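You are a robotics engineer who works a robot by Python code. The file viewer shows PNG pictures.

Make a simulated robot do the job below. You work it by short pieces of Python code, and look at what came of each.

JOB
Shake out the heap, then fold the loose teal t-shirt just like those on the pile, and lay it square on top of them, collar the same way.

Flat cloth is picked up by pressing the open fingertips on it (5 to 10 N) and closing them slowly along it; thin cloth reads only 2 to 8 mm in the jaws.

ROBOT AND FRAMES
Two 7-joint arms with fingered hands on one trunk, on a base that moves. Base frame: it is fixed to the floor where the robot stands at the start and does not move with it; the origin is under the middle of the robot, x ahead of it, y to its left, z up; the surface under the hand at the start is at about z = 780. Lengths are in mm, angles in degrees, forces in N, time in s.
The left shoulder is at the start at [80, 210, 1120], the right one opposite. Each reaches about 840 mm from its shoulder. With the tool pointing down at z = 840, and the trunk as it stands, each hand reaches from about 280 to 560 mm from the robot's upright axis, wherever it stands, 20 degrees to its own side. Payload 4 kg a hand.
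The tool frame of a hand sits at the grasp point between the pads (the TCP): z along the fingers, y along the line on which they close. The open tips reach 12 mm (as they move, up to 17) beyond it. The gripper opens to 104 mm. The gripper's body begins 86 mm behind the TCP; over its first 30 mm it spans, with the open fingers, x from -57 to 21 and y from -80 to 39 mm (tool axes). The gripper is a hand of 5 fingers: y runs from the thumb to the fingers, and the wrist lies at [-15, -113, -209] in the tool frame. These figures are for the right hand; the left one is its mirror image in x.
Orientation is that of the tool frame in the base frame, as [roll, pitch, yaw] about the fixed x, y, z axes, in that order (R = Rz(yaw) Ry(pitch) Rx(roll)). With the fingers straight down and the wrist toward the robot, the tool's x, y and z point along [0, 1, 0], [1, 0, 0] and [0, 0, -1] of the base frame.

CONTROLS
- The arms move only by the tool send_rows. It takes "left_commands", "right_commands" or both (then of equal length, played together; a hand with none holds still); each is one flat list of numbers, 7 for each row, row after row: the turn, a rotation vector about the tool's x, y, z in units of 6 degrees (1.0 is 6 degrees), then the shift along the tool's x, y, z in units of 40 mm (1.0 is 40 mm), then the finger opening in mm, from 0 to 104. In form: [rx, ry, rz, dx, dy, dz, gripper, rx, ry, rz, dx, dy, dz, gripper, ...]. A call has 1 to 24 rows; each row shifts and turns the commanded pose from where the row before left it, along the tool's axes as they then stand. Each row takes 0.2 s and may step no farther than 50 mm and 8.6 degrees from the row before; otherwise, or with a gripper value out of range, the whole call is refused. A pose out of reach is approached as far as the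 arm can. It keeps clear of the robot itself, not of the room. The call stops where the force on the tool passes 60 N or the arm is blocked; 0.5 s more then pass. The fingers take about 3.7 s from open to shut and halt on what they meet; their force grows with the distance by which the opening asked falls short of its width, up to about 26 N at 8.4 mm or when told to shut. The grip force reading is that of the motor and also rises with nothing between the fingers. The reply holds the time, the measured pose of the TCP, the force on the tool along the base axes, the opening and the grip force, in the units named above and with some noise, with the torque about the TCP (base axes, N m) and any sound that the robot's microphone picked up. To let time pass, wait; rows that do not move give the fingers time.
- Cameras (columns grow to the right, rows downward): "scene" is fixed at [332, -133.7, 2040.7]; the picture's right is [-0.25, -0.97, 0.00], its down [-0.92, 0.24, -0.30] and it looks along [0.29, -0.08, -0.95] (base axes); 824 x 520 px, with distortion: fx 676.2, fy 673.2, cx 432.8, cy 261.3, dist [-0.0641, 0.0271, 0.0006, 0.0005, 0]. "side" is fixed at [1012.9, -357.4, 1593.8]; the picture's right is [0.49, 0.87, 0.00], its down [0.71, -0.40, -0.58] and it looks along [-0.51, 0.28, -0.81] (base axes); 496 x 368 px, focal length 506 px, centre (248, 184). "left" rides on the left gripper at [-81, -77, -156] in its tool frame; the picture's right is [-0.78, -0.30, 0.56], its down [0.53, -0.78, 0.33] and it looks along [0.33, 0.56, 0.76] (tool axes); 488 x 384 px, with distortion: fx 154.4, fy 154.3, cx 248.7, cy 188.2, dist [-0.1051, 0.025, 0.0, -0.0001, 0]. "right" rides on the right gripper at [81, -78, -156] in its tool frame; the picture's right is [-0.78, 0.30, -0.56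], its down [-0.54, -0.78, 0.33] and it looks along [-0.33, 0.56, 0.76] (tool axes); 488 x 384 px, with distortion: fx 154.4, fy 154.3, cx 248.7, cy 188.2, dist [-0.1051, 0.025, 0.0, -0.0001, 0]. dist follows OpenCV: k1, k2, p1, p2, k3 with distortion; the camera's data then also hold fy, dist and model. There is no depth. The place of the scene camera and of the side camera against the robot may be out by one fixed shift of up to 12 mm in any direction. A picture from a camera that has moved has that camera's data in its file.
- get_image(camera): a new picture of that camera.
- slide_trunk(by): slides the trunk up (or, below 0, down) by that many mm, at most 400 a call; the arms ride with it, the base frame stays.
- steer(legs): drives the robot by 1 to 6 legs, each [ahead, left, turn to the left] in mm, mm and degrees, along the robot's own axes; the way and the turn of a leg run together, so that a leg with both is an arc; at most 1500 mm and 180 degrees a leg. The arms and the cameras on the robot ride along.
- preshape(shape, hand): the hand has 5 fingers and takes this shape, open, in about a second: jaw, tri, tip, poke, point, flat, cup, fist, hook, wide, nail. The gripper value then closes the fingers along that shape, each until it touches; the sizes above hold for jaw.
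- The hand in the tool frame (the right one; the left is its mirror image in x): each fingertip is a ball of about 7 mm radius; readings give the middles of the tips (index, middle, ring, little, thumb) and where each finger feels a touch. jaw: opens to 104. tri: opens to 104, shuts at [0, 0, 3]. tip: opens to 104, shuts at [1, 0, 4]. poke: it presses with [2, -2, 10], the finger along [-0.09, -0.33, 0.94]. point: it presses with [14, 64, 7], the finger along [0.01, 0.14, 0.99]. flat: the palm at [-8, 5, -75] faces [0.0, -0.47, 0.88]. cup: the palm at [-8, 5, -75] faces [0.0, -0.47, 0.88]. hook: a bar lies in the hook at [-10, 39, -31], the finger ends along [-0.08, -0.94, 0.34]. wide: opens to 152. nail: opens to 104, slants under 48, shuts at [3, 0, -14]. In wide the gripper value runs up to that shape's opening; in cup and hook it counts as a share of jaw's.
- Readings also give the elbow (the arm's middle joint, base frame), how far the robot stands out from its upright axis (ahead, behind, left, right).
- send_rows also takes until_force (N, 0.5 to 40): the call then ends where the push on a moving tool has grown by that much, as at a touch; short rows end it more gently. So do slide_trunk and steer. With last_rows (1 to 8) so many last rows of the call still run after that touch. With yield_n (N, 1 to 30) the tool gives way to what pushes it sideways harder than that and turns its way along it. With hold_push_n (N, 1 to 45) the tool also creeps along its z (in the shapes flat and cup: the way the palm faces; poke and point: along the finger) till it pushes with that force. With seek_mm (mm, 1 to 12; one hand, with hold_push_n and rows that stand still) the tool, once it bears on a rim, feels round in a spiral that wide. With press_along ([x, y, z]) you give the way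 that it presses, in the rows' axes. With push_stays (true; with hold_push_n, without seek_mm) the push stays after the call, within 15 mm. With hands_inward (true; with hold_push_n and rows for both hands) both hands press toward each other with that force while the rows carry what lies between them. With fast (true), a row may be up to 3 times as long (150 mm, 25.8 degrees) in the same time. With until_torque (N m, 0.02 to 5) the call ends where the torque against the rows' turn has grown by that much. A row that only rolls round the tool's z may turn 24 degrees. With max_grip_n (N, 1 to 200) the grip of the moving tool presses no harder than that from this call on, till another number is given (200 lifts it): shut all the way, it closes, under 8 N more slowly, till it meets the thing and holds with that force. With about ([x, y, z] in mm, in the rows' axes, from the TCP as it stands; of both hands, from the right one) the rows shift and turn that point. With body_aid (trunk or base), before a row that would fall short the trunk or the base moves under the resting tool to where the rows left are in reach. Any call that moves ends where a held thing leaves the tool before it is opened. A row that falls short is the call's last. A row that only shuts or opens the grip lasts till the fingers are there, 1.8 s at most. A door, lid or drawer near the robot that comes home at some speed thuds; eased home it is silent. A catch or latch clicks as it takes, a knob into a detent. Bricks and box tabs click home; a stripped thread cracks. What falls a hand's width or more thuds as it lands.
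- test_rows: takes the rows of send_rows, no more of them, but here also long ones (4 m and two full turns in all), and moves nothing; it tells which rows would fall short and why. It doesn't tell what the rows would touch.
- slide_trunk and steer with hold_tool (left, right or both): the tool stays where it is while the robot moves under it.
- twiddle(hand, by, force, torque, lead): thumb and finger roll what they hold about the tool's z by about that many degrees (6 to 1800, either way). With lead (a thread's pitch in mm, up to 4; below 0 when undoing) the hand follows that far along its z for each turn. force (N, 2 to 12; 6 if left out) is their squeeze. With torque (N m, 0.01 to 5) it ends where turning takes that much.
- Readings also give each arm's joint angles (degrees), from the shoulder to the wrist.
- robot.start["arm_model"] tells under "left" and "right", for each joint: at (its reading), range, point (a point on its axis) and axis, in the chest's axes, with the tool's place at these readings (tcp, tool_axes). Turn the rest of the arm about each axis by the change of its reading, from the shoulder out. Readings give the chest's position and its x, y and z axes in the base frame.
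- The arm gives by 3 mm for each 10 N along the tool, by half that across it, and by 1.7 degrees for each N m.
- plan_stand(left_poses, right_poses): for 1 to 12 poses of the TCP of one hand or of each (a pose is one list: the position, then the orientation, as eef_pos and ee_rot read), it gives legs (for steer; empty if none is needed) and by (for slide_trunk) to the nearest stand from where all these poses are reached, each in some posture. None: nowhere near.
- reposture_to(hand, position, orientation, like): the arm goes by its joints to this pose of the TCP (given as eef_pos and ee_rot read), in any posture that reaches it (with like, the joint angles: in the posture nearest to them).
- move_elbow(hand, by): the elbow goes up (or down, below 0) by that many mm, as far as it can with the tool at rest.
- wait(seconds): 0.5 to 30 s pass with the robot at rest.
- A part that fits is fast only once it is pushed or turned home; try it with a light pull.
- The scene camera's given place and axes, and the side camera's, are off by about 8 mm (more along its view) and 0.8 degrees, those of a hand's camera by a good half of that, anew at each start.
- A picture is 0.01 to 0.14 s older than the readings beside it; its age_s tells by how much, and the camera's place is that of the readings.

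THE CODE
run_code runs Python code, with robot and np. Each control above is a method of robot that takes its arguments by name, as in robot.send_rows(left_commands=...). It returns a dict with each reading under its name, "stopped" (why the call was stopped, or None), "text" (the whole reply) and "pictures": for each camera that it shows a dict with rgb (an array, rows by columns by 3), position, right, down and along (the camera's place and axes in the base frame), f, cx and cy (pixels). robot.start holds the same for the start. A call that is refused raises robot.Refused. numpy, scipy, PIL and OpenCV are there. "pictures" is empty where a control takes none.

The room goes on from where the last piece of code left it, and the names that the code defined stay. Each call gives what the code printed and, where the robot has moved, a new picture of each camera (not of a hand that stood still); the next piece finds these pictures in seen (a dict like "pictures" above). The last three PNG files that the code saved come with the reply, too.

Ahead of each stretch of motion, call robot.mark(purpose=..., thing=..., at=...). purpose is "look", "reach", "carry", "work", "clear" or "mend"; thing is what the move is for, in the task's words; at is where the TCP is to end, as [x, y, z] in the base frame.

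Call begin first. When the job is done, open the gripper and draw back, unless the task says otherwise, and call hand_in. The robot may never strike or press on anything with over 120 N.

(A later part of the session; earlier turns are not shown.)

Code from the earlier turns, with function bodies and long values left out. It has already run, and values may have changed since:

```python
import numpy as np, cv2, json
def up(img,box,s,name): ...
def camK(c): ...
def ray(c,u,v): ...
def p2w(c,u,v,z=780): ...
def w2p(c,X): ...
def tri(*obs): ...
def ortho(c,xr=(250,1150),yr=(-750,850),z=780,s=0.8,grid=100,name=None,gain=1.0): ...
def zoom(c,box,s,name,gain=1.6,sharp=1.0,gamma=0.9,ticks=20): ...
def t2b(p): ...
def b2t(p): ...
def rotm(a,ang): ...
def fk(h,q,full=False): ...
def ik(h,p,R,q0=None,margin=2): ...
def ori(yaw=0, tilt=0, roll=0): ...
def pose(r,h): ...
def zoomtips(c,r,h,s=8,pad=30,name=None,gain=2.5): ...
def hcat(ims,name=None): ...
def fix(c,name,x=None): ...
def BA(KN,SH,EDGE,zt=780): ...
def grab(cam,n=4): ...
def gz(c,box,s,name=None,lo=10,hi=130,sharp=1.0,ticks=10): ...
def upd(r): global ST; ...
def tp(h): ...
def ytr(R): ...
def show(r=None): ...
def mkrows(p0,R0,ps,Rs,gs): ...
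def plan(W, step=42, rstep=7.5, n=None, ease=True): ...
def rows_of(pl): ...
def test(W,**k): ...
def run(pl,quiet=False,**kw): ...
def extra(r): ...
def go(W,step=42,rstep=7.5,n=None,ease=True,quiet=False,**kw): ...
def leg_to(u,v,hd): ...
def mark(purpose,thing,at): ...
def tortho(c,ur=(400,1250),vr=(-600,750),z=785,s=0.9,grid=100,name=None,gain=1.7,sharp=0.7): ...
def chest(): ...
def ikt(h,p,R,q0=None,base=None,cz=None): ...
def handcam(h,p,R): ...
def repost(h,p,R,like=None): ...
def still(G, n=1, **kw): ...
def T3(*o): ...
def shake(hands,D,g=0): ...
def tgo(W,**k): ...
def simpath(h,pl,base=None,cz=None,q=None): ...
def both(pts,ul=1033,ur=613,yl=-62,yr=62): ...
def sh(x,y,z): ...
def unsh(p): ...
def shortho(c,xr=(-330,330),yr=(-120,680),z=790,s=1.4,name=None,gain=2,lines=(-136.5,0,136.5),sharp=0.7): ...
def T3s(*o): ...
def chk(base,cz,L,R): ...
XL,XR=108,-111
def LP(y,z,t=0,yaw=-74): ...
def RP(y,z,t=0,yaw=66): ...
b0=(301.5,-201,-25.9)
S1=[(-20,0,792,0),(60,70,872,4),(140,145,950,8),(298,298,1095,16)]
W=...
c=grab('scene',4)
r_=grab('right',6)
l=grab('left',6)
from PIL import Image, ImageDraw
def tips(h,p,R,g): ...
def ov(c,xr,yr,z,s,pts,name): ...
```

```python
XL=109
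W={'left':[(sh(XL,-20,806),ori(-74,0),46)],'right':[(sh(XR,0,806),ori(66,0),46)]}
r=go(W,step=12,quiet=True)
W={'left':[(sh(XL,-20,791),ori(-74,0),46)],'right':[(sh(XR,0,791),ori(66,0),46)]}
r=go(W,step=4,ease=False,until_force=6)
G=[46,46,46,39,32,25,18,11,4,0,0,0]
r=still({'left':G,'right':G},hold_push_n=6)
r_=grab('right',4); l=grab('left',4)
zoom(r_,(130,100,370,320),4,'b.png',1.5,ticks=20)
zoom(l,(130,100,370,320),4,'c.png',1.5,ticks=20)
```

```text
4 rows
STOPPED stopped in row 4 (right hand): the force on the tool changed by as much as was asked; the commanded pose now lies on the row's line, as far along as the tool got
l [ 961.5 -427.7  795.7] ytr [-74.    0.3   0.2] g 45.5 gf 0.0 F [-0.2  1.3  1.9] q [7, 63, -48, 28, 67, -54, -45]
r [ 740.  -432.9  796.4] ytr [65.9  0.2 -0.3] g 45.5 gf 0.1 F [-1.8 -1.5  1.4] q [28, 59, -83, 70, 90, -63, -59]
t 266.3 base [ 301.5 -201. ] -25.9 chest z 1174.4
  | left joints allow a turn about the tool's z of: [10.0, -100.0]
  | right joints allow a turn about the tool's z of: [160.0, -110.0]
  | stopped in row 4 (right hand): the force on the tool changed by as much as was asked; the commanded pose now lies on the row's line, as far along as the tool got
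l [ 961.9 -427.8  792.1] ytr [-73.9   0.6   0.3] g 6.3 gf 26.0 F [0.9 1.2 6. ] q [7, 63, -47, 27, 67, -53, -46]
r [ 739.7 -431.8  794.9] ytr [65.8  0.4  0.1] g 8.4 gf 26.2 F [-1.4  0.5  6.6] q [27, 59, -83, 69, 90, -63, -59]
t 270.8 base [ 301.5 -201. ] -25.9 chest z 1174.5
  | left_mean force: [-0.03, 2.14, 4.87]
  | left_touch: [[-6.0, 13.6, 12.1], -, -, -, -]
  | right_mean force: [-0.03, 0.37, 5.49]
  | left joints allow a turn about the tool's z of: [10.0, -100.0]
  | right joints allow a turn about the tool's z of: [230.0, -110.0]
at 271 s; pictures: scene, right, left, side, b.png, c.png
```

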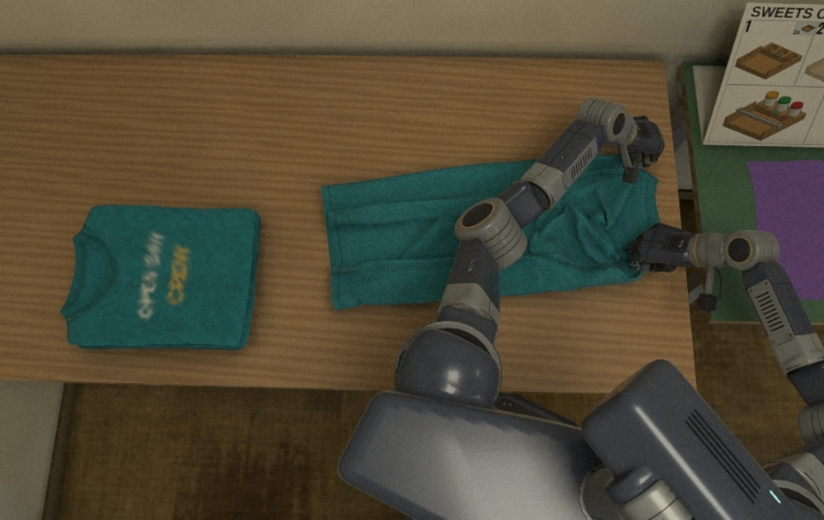

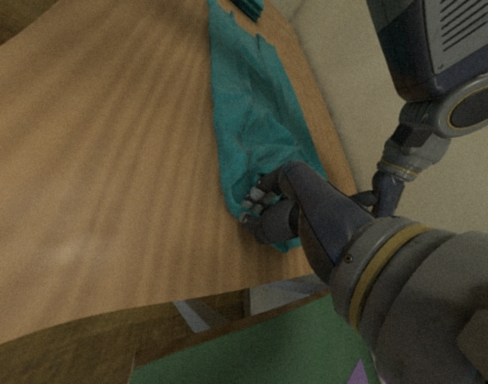

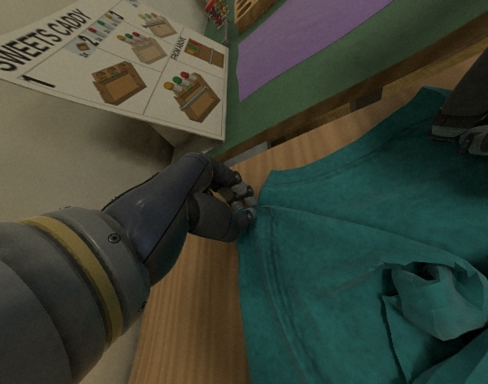

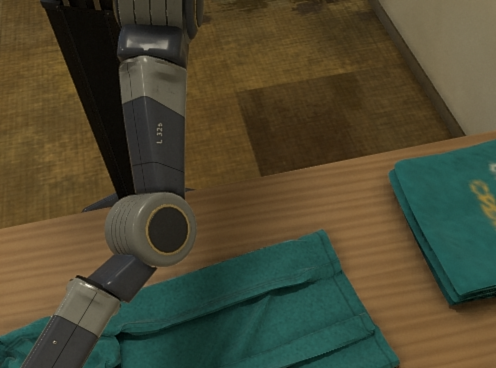

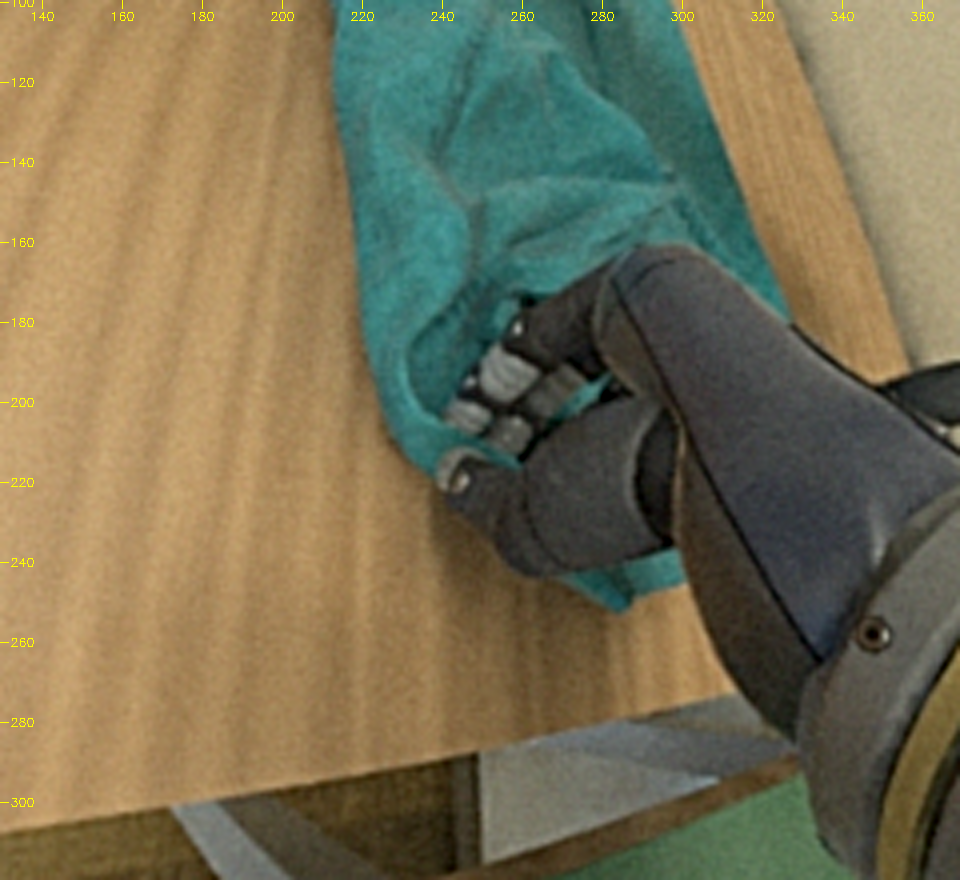

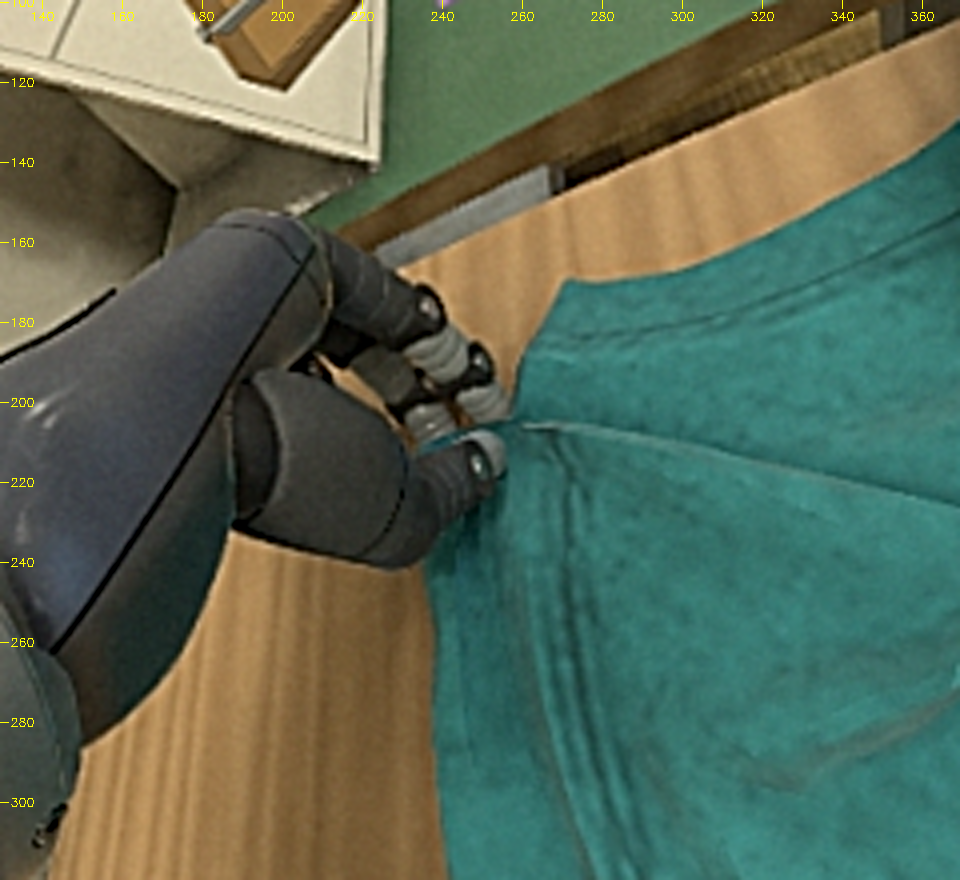

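```python
mark('work','teal t-shirt, shoulders folded over onto the hem',sh(XL,605,808))
W={'left':[(sh(XL,-8,822),ori(-74,1),0),(sh(XL,50,880),ori(-74,4),0)],
   'right':[(sh(XR,12,824),ori(66,1),0),(sh(XR,68,880),ori(66,4),0)]}
r=tgo(W,step=20)
c=grab('scene',4); r_=grab('right',4); l=grab('left',4)
shortho(c,(-330,330),(-120,680),790,1.4,'a.png')
zoom(r_,(130,60,400,330),3.5,'b.png',1.5,ticks=20)
zoom(l,(130,100,488,384),3,'c.png',1.5,ticks=20)
```

```text
7 rows
l [ 952.3 -357.3  876.3] ytr [-74.2   3.6  -0.3] g 1.8 gf 26.1 F [-0.9 -0.8  0.2] q [25, 59, -47, 56, 63, -68, -37]
r [ 732.3 -365.3  875.9] ytr [66.1  3.7 -0.2] g 7.7 gf 26.1 F [-2.3 -0.7 -1. ] q [25, 64, -80, 83, 89, -64, -43]
t 272.7 base [ 301.5 -201. ] -25.9 chest z 1173.9
  | left joints allow a turn about the tool's z of: [40.0, -140.0]
  | right joints allow a turn about the tool's z of: [200.0, -130.0]
at 274 s; pictures: scene, right, left, side, a.png, b.png, c.png
```

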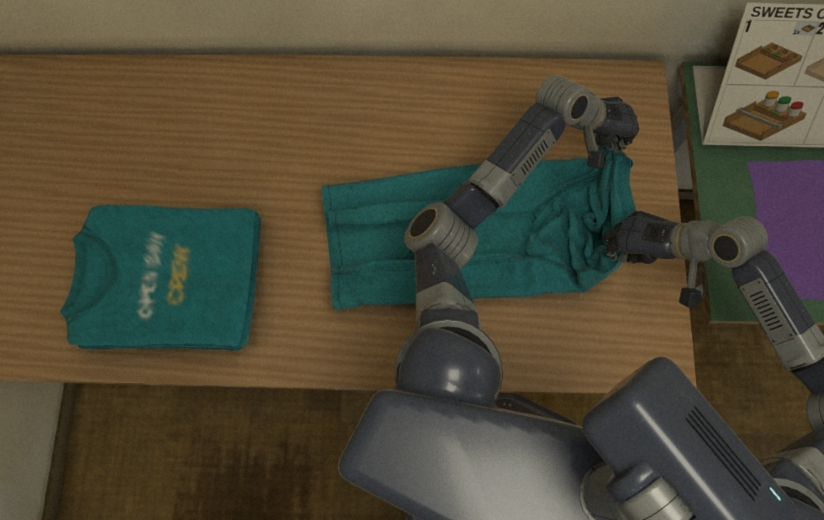

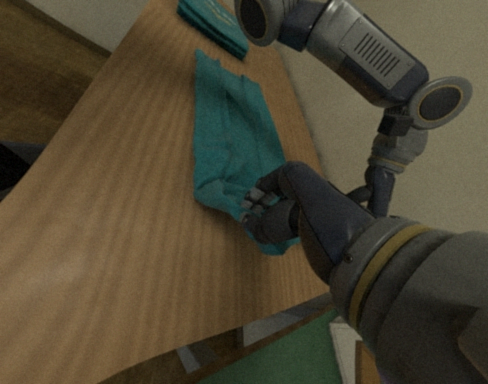

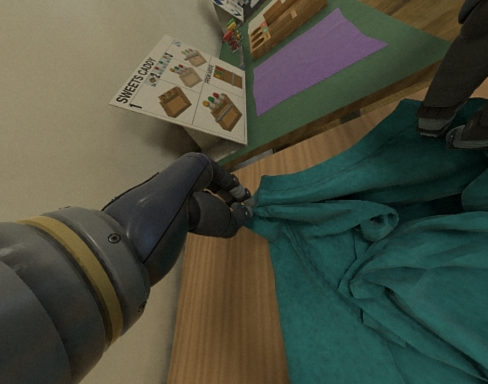

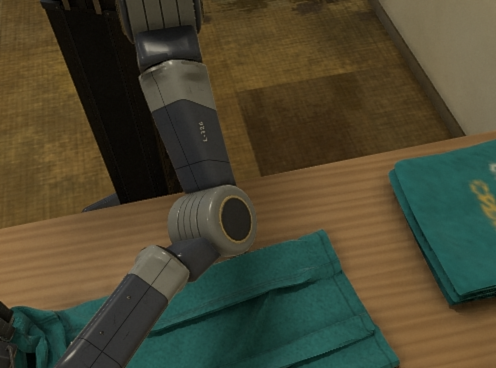

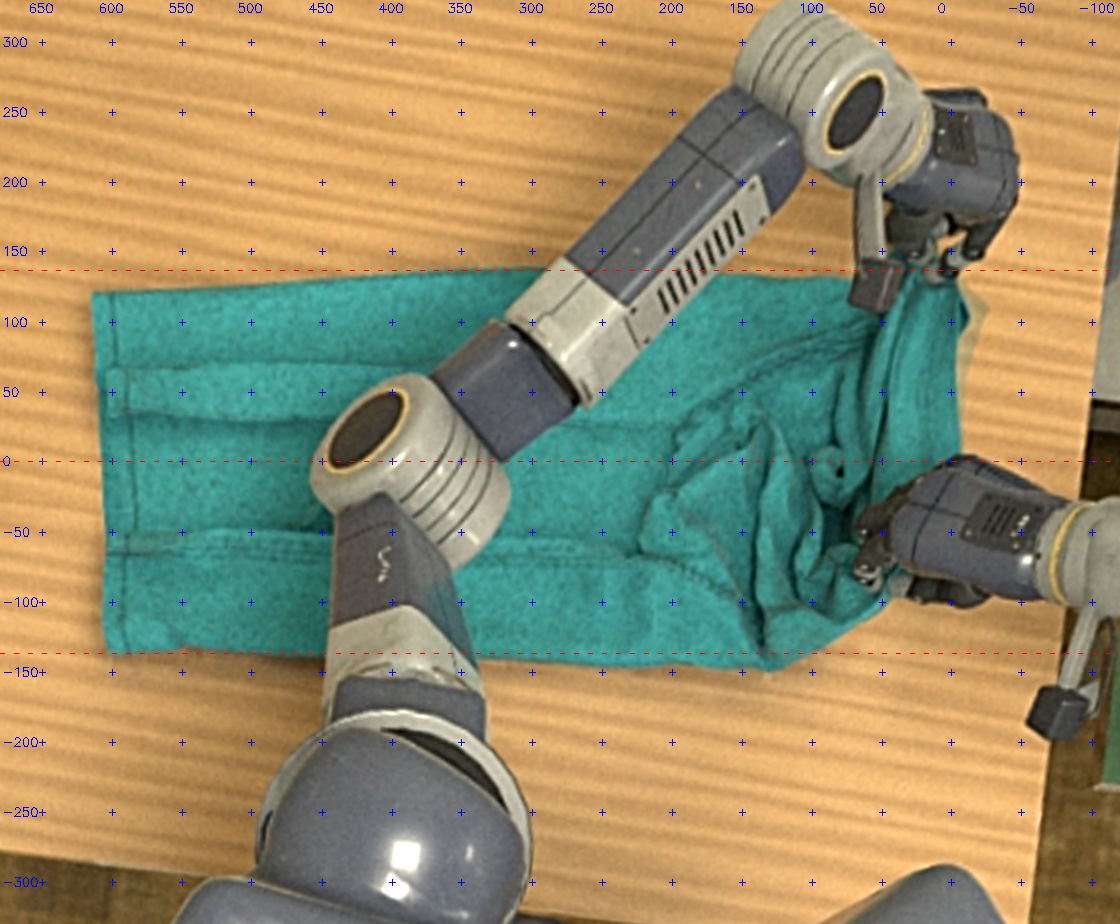

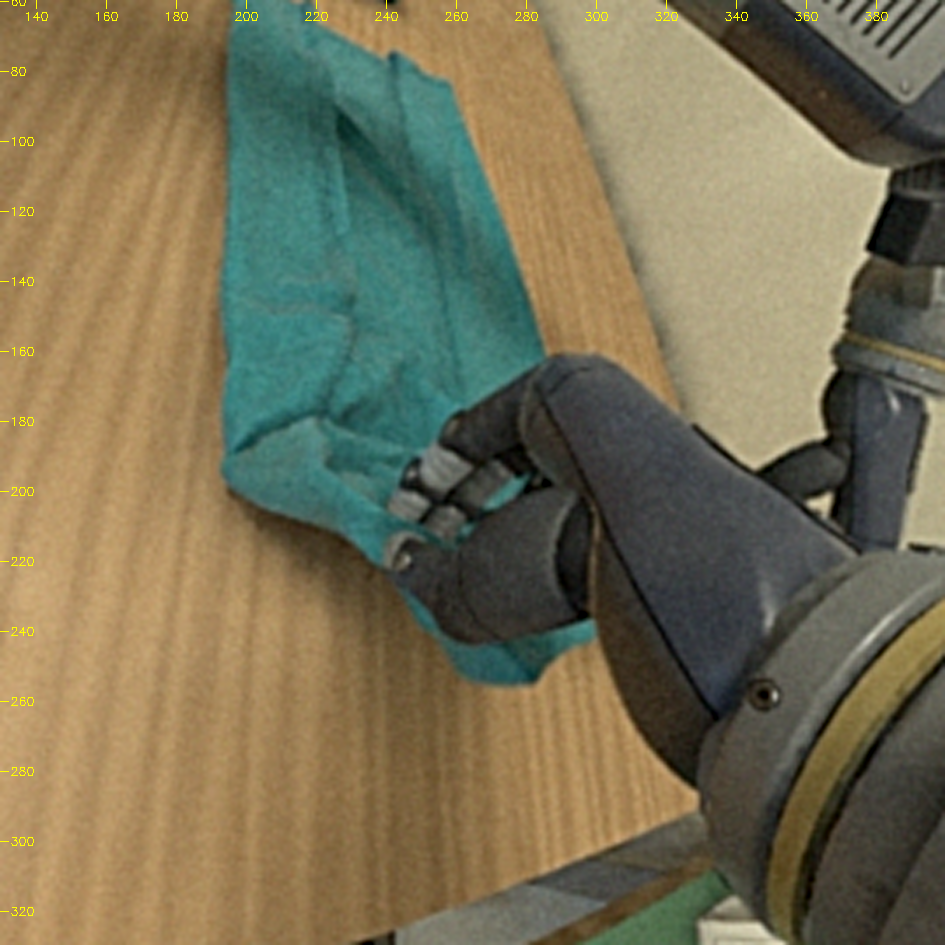

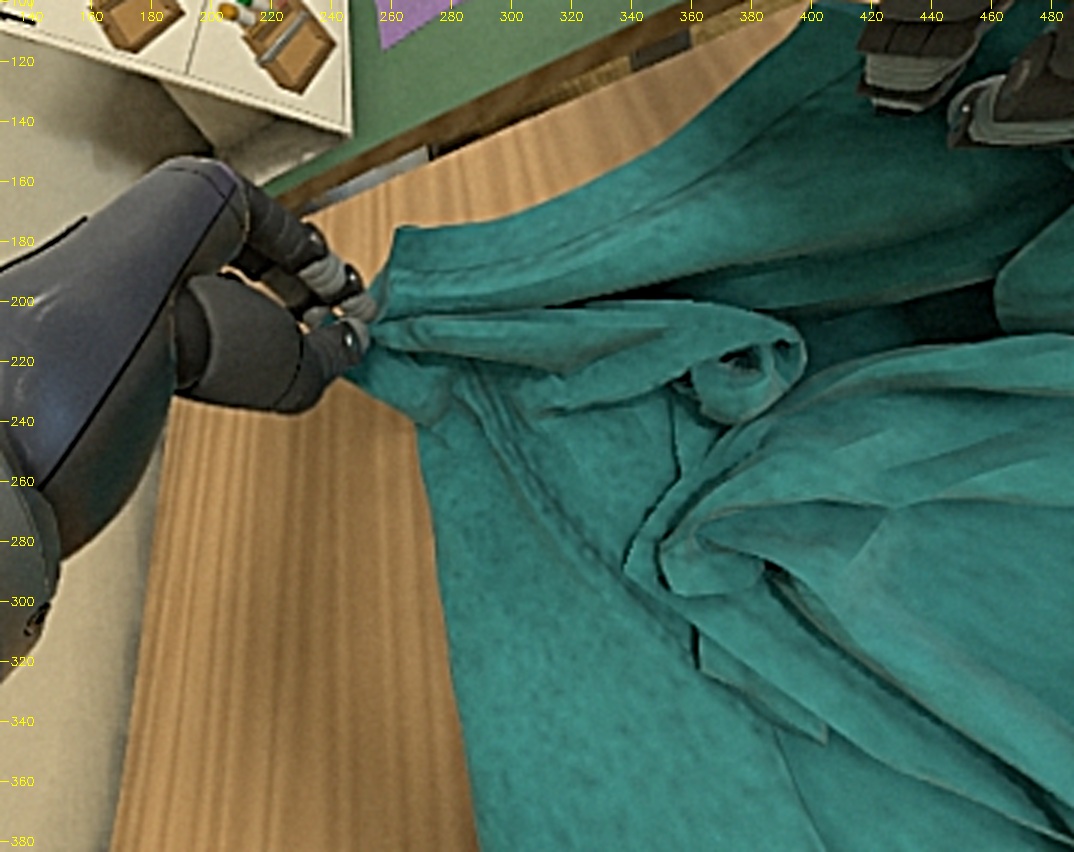

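```python
W={'left':[(sh(XL,140,968),ori(-74,9),0),(sh(XL,272,1085),ori(-74,16),0)],
   'right':[(sh(XR,158,968),ori(66,9),0),(sh(XR,290,1085),ori(66,16),0)]}
r=tgo(W,step=26)
c=grab('scene',4); s=grab('side',4); r_=grab('right',4); l=grab('left',4)
shortho(c,(-330,330),(-120,680),790,1.4,'a.png')
zoom(s,(0,100,420,368),2.6,'b.png',1.5,ticks=20)
zoom(l,(130,100,488,384),3,'c.png',1.5,ticks=20)
```

```text
12 rows
l [ 925.3 -136.8 1084.4] ytr [-73.7  16.   -0.1] g 0.7 gf 25.9 F [-0.6 -0.5 -0.3] q [55, 66, -32, 79, 84, -96, -39]
r [ 706.7 -144.4 1083.6] ytr [66.  16.   0.2] g 7.7 gf 25.9 F [-1.  -1.2 -2.7] q [-2, 84, -67, 90, 85, -60, -2]
t 278.7 base [ 301.5 -201. ] -25.9 chest z 1174.9
  | left joints allow a turn about the tool's z of: [70.0, -140.0]
  | right joints allow a turn about the tool's z of: [130.0, -110.0]
at 280 s; pictures: scene, right, left, side, a.png, b.png, c.png
```

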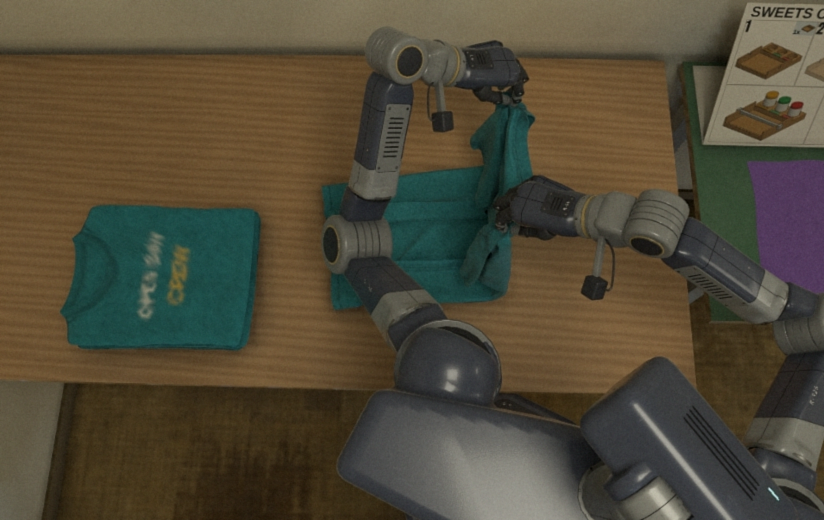

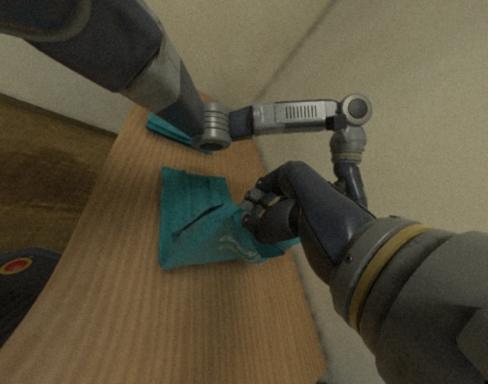

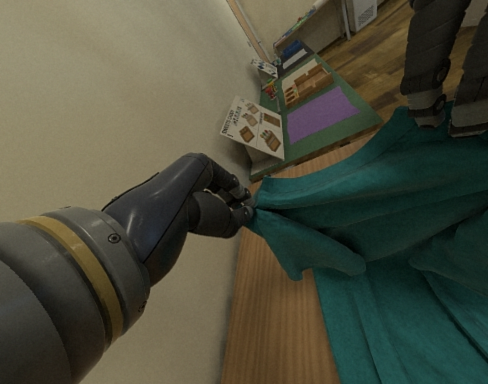

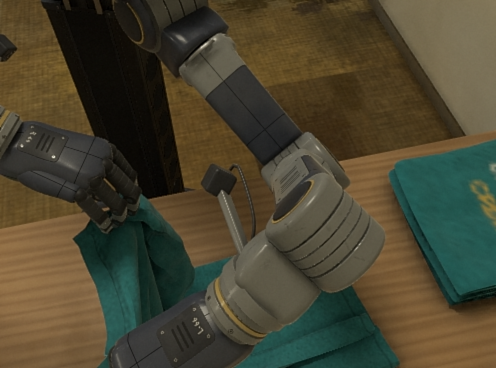

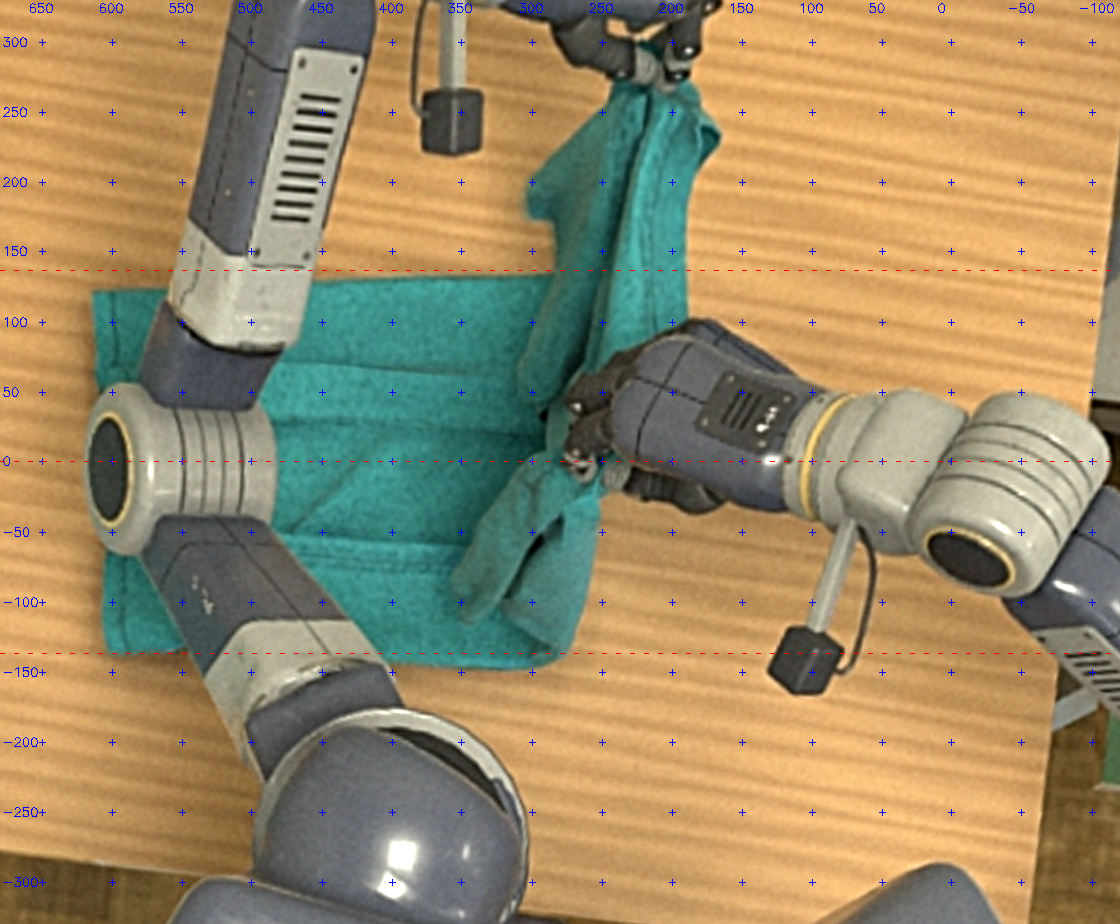

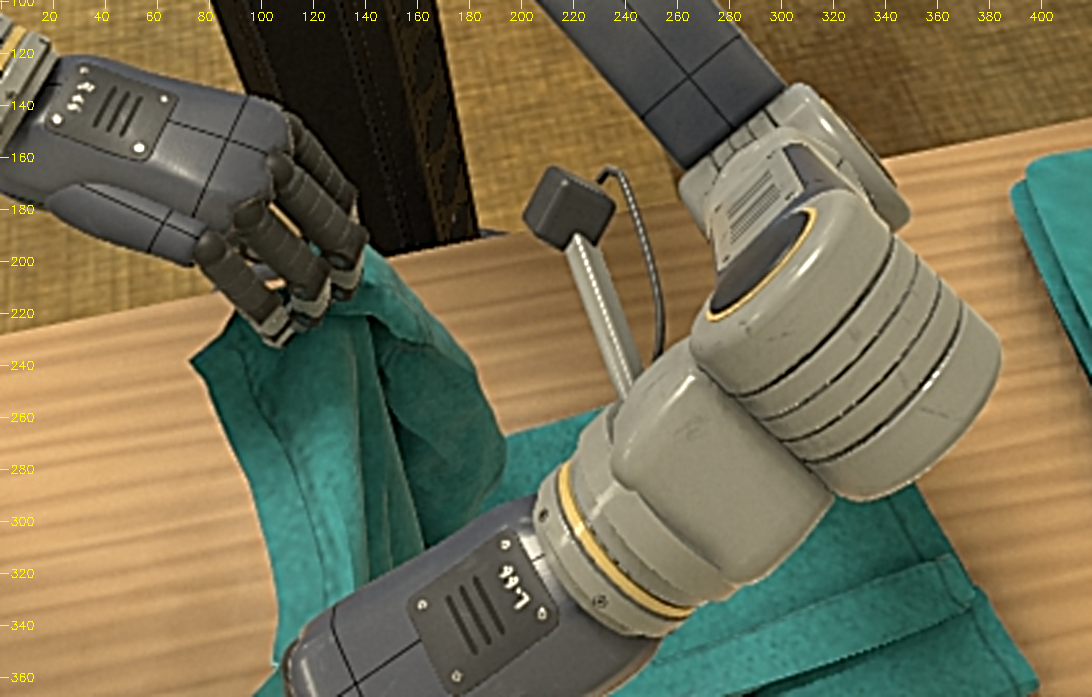

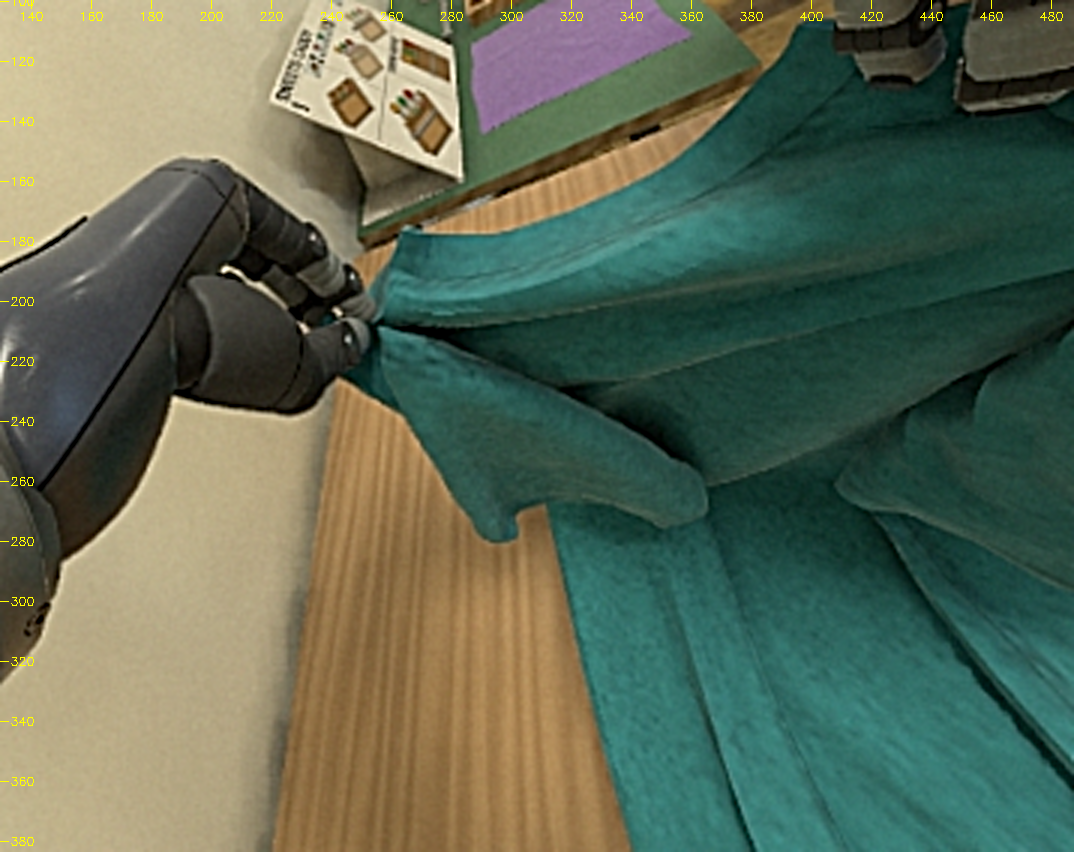

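```python
leg=leg_to(290,110,-25); print(leg)
r=robot.steer(legs=[leg],hold_tool='both'); upd(r); show(r); extra(r)
c=grab('scene',4); s=grab('side',4); r_=grab('right',4); l=grab('left',4)
zoom(c,(290,20,620,330),3,'a.png',1.6,ticks=20)
zoom(r_,(130,130,330,300),5,'b.png',1.5,ticks=20)
zoom(l,(200,100,488,384),3,'c.png',1.5,ticks=20)
```

```text
[-144.06477854788034, 275.9195301269118, 0.9000000000000012]
l [ 927.7 -135.2 1085.1] ytr [-73.7  15.8  -0.1] g 0.7 gf 25.9 F [ 0.3  0.7 -0.5] q [15, 78, -42, 57, 69, -70, -22]
r [ 708.5 -143.  1083.9] ytr [66.  15.7  0.2] g 7.7 gf 26.1 F [-1.   0.  -2.5] q [34, 76, -54, 81, 108, -86, -44]
t 287.0 base [290.1 114.5] -24.8 chest z 1175.0
at 289 s; pictures: scene, side, a.png, b.png, c.png
```

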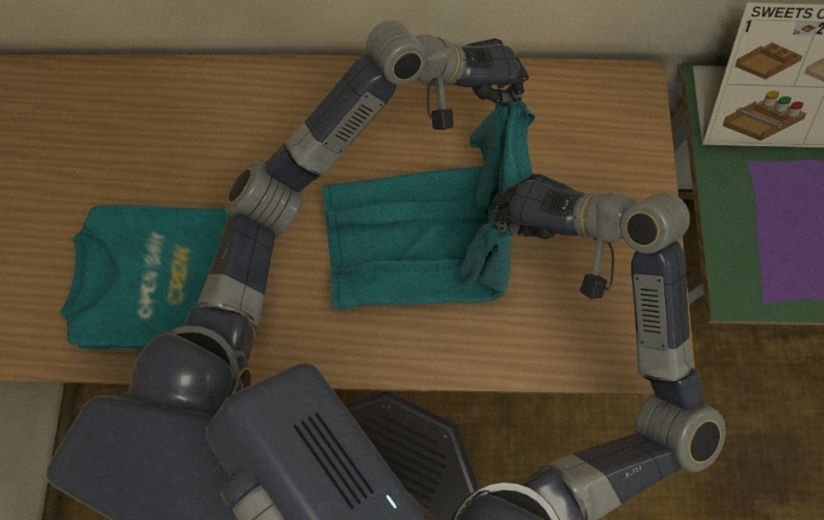

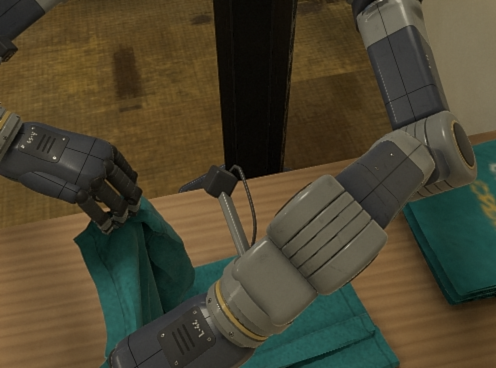

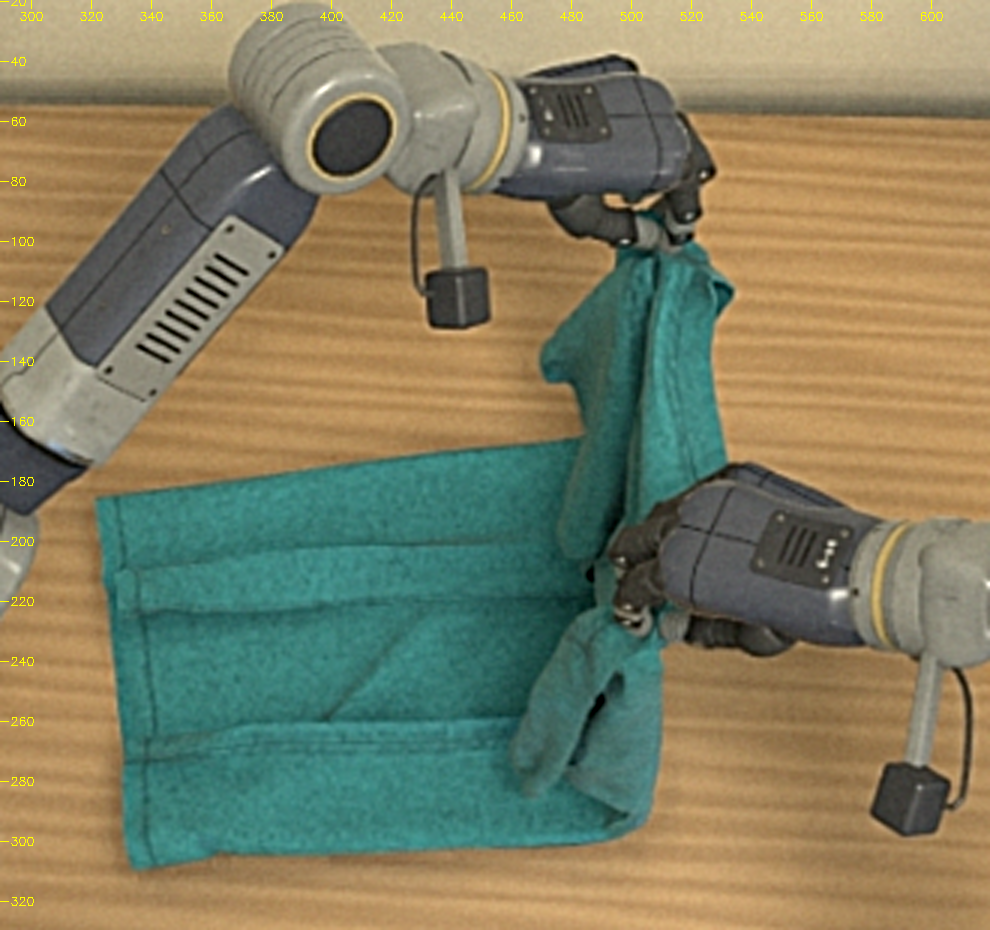

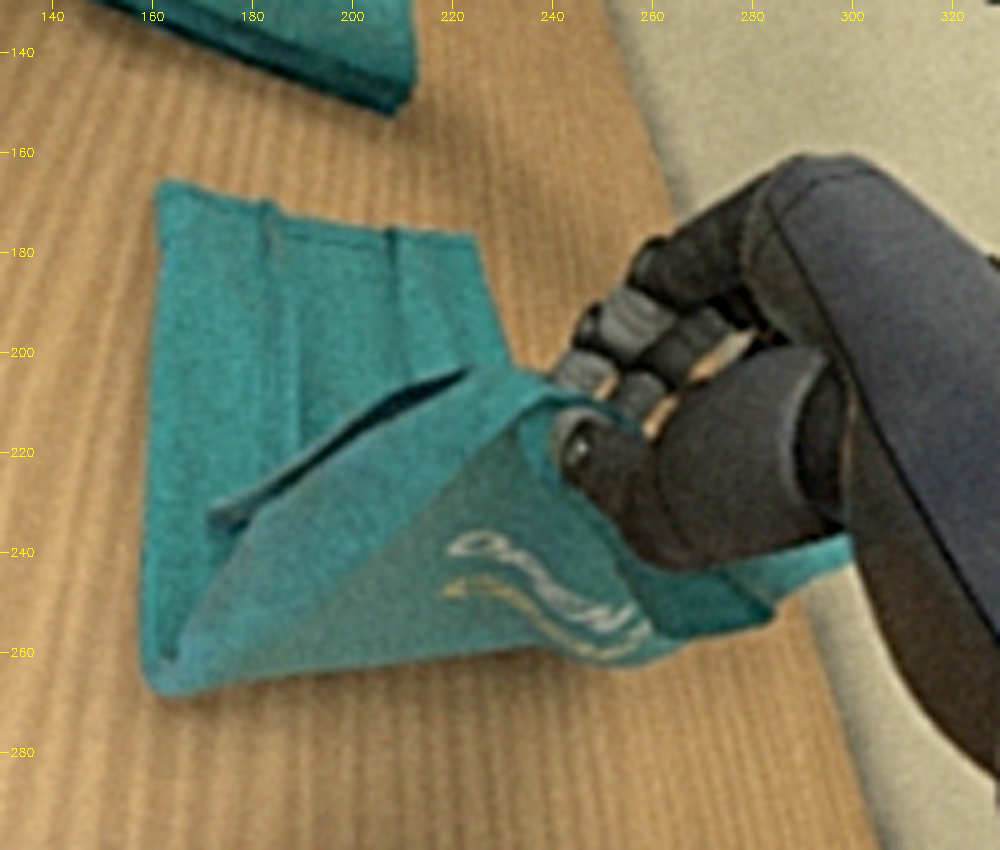

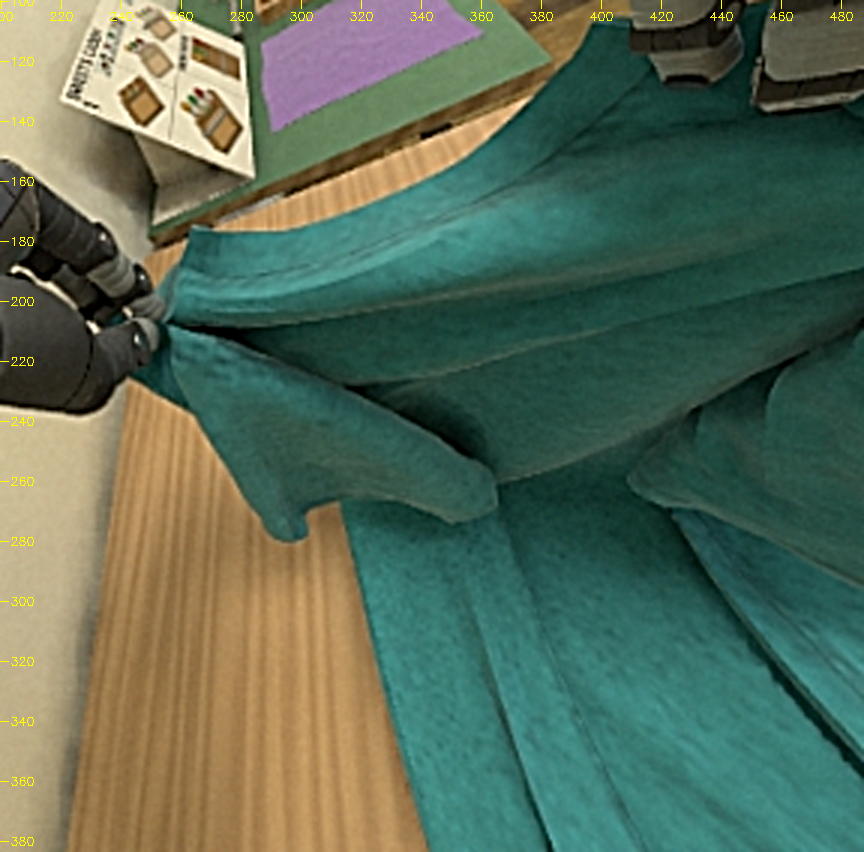

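```python
print(T3s((c,472,146),(l,296,279)))
print(T3s((c,481,204),(l,360,272)))
print(T3s((c,465,284),(r_,172,234)))
print(T3s((c,503,296),(r_,163,268)))
print('hem far',T3s((c,322,185),(r_,224,177)), 'hem near',T3s((c,335,309),(r_,162,166)))
print(unsh(tp('left')[0]),unsh(tp('right')[0]))
shortho(c,(-330,330),(-120,680),790,1.4,'a.png')
```

```text
([163.0, 304.0], 829, [4.1, 4.1])
([33.0, 307.0], 832, [2.7, 2.7])
([-127.0, 354.0], 848, [0.2, 0.2])
([-148.0, 285.0], 827, [3.1, 3.1])
hem far ([121.0, 614.0], 790, [2.8, 2.8]) hem near ([-136.0, 599.0], 798, [2.0, 2.0])
[109.8 274. ] [-108.8  291.4]
at 289 s; pictures: a.png
```

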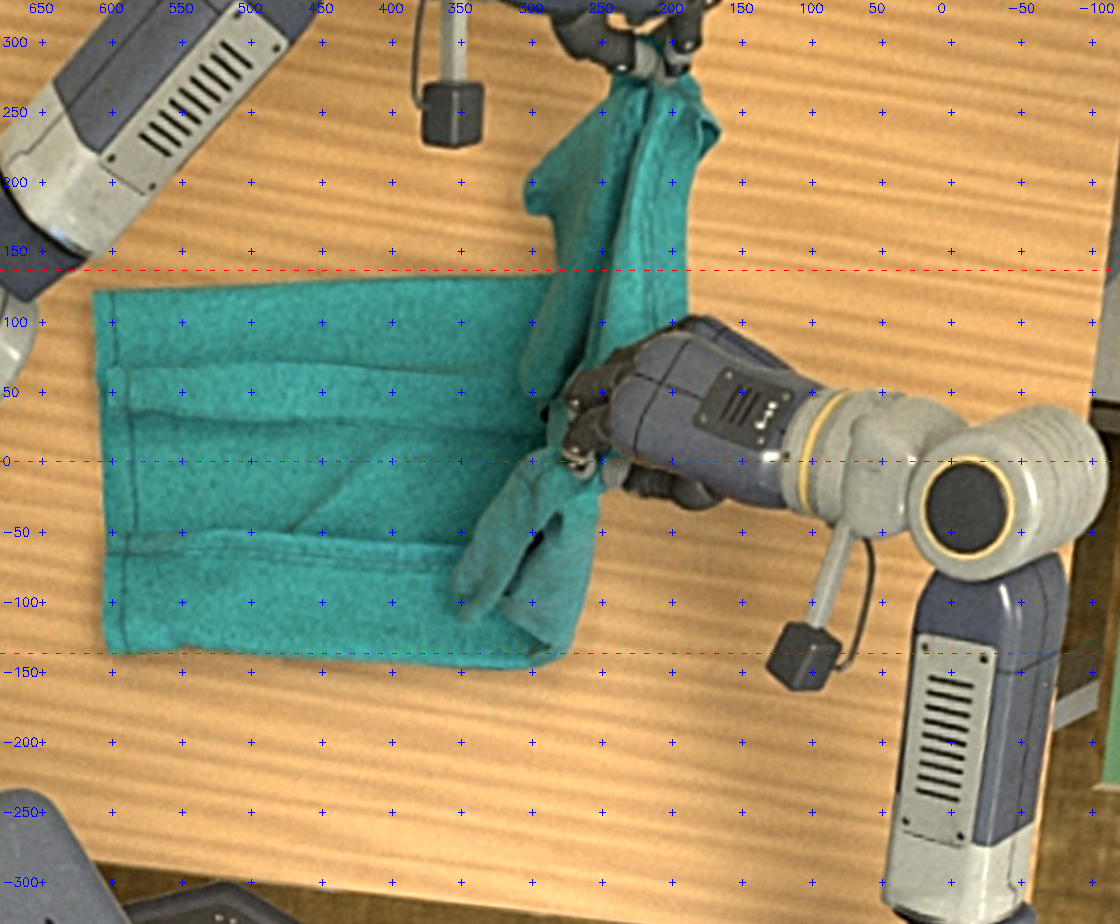

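```python
mark('work','teal t-shirt, shoulders folded over onto the hem',sh(XL,605,812))
W={'left':[(sh(62,312,1080),ori(-74,15),0),(sh(58,355,1040),ori(-74,13),0),(sh(62,405,995),ori(-74,10),0)],
   'right':[(sh(-106,318,1076),ori(66,15),0),(sh(-104,355,1038),ori(66,13),0),(sh(-104,398,993),ori(66,10),0)]}
r=tgo(W,step=18)
c=grab('scene',4); s=grab('side',4); r_=grab('right',4); l=grab('left',4)
shortho(c,(-330,330),(-120,680),790,1.4,'a.png')
zoom(r_,(110,130,330,330),4.5,'b.png',1.5,ticks=20)
zoom(l,(200,100,488,384),3,'c.png',1.5,ticks=20)
```

```text
12 rows
l [866.1 -10.7 994.8] ytr [-74.    9.8  -0. ] g 0.7 gf 26.3 F [-0.3  1.6 -0.3] q [36, 59, -47, 87, 66, -80, -20]
r [702.1 -36.  993.5] ytr [66.2 10.2  0.1] g 7.3 gf 26.4 F [-2.  -0.9 -1.8] q [27, 68, -66, 93, 93, -73, -32]
t 292.8 base [290.2 114.3] -24.8 chest z 1174.2
  | left joints allow a turn about the tool's z of: [110.0, -200.0]
  | right joints allow a turn about the tool's z of: [190.0, -140.0]
at 293 s; pictures: scene, right, left, side, a.png, b.png, c.png
```

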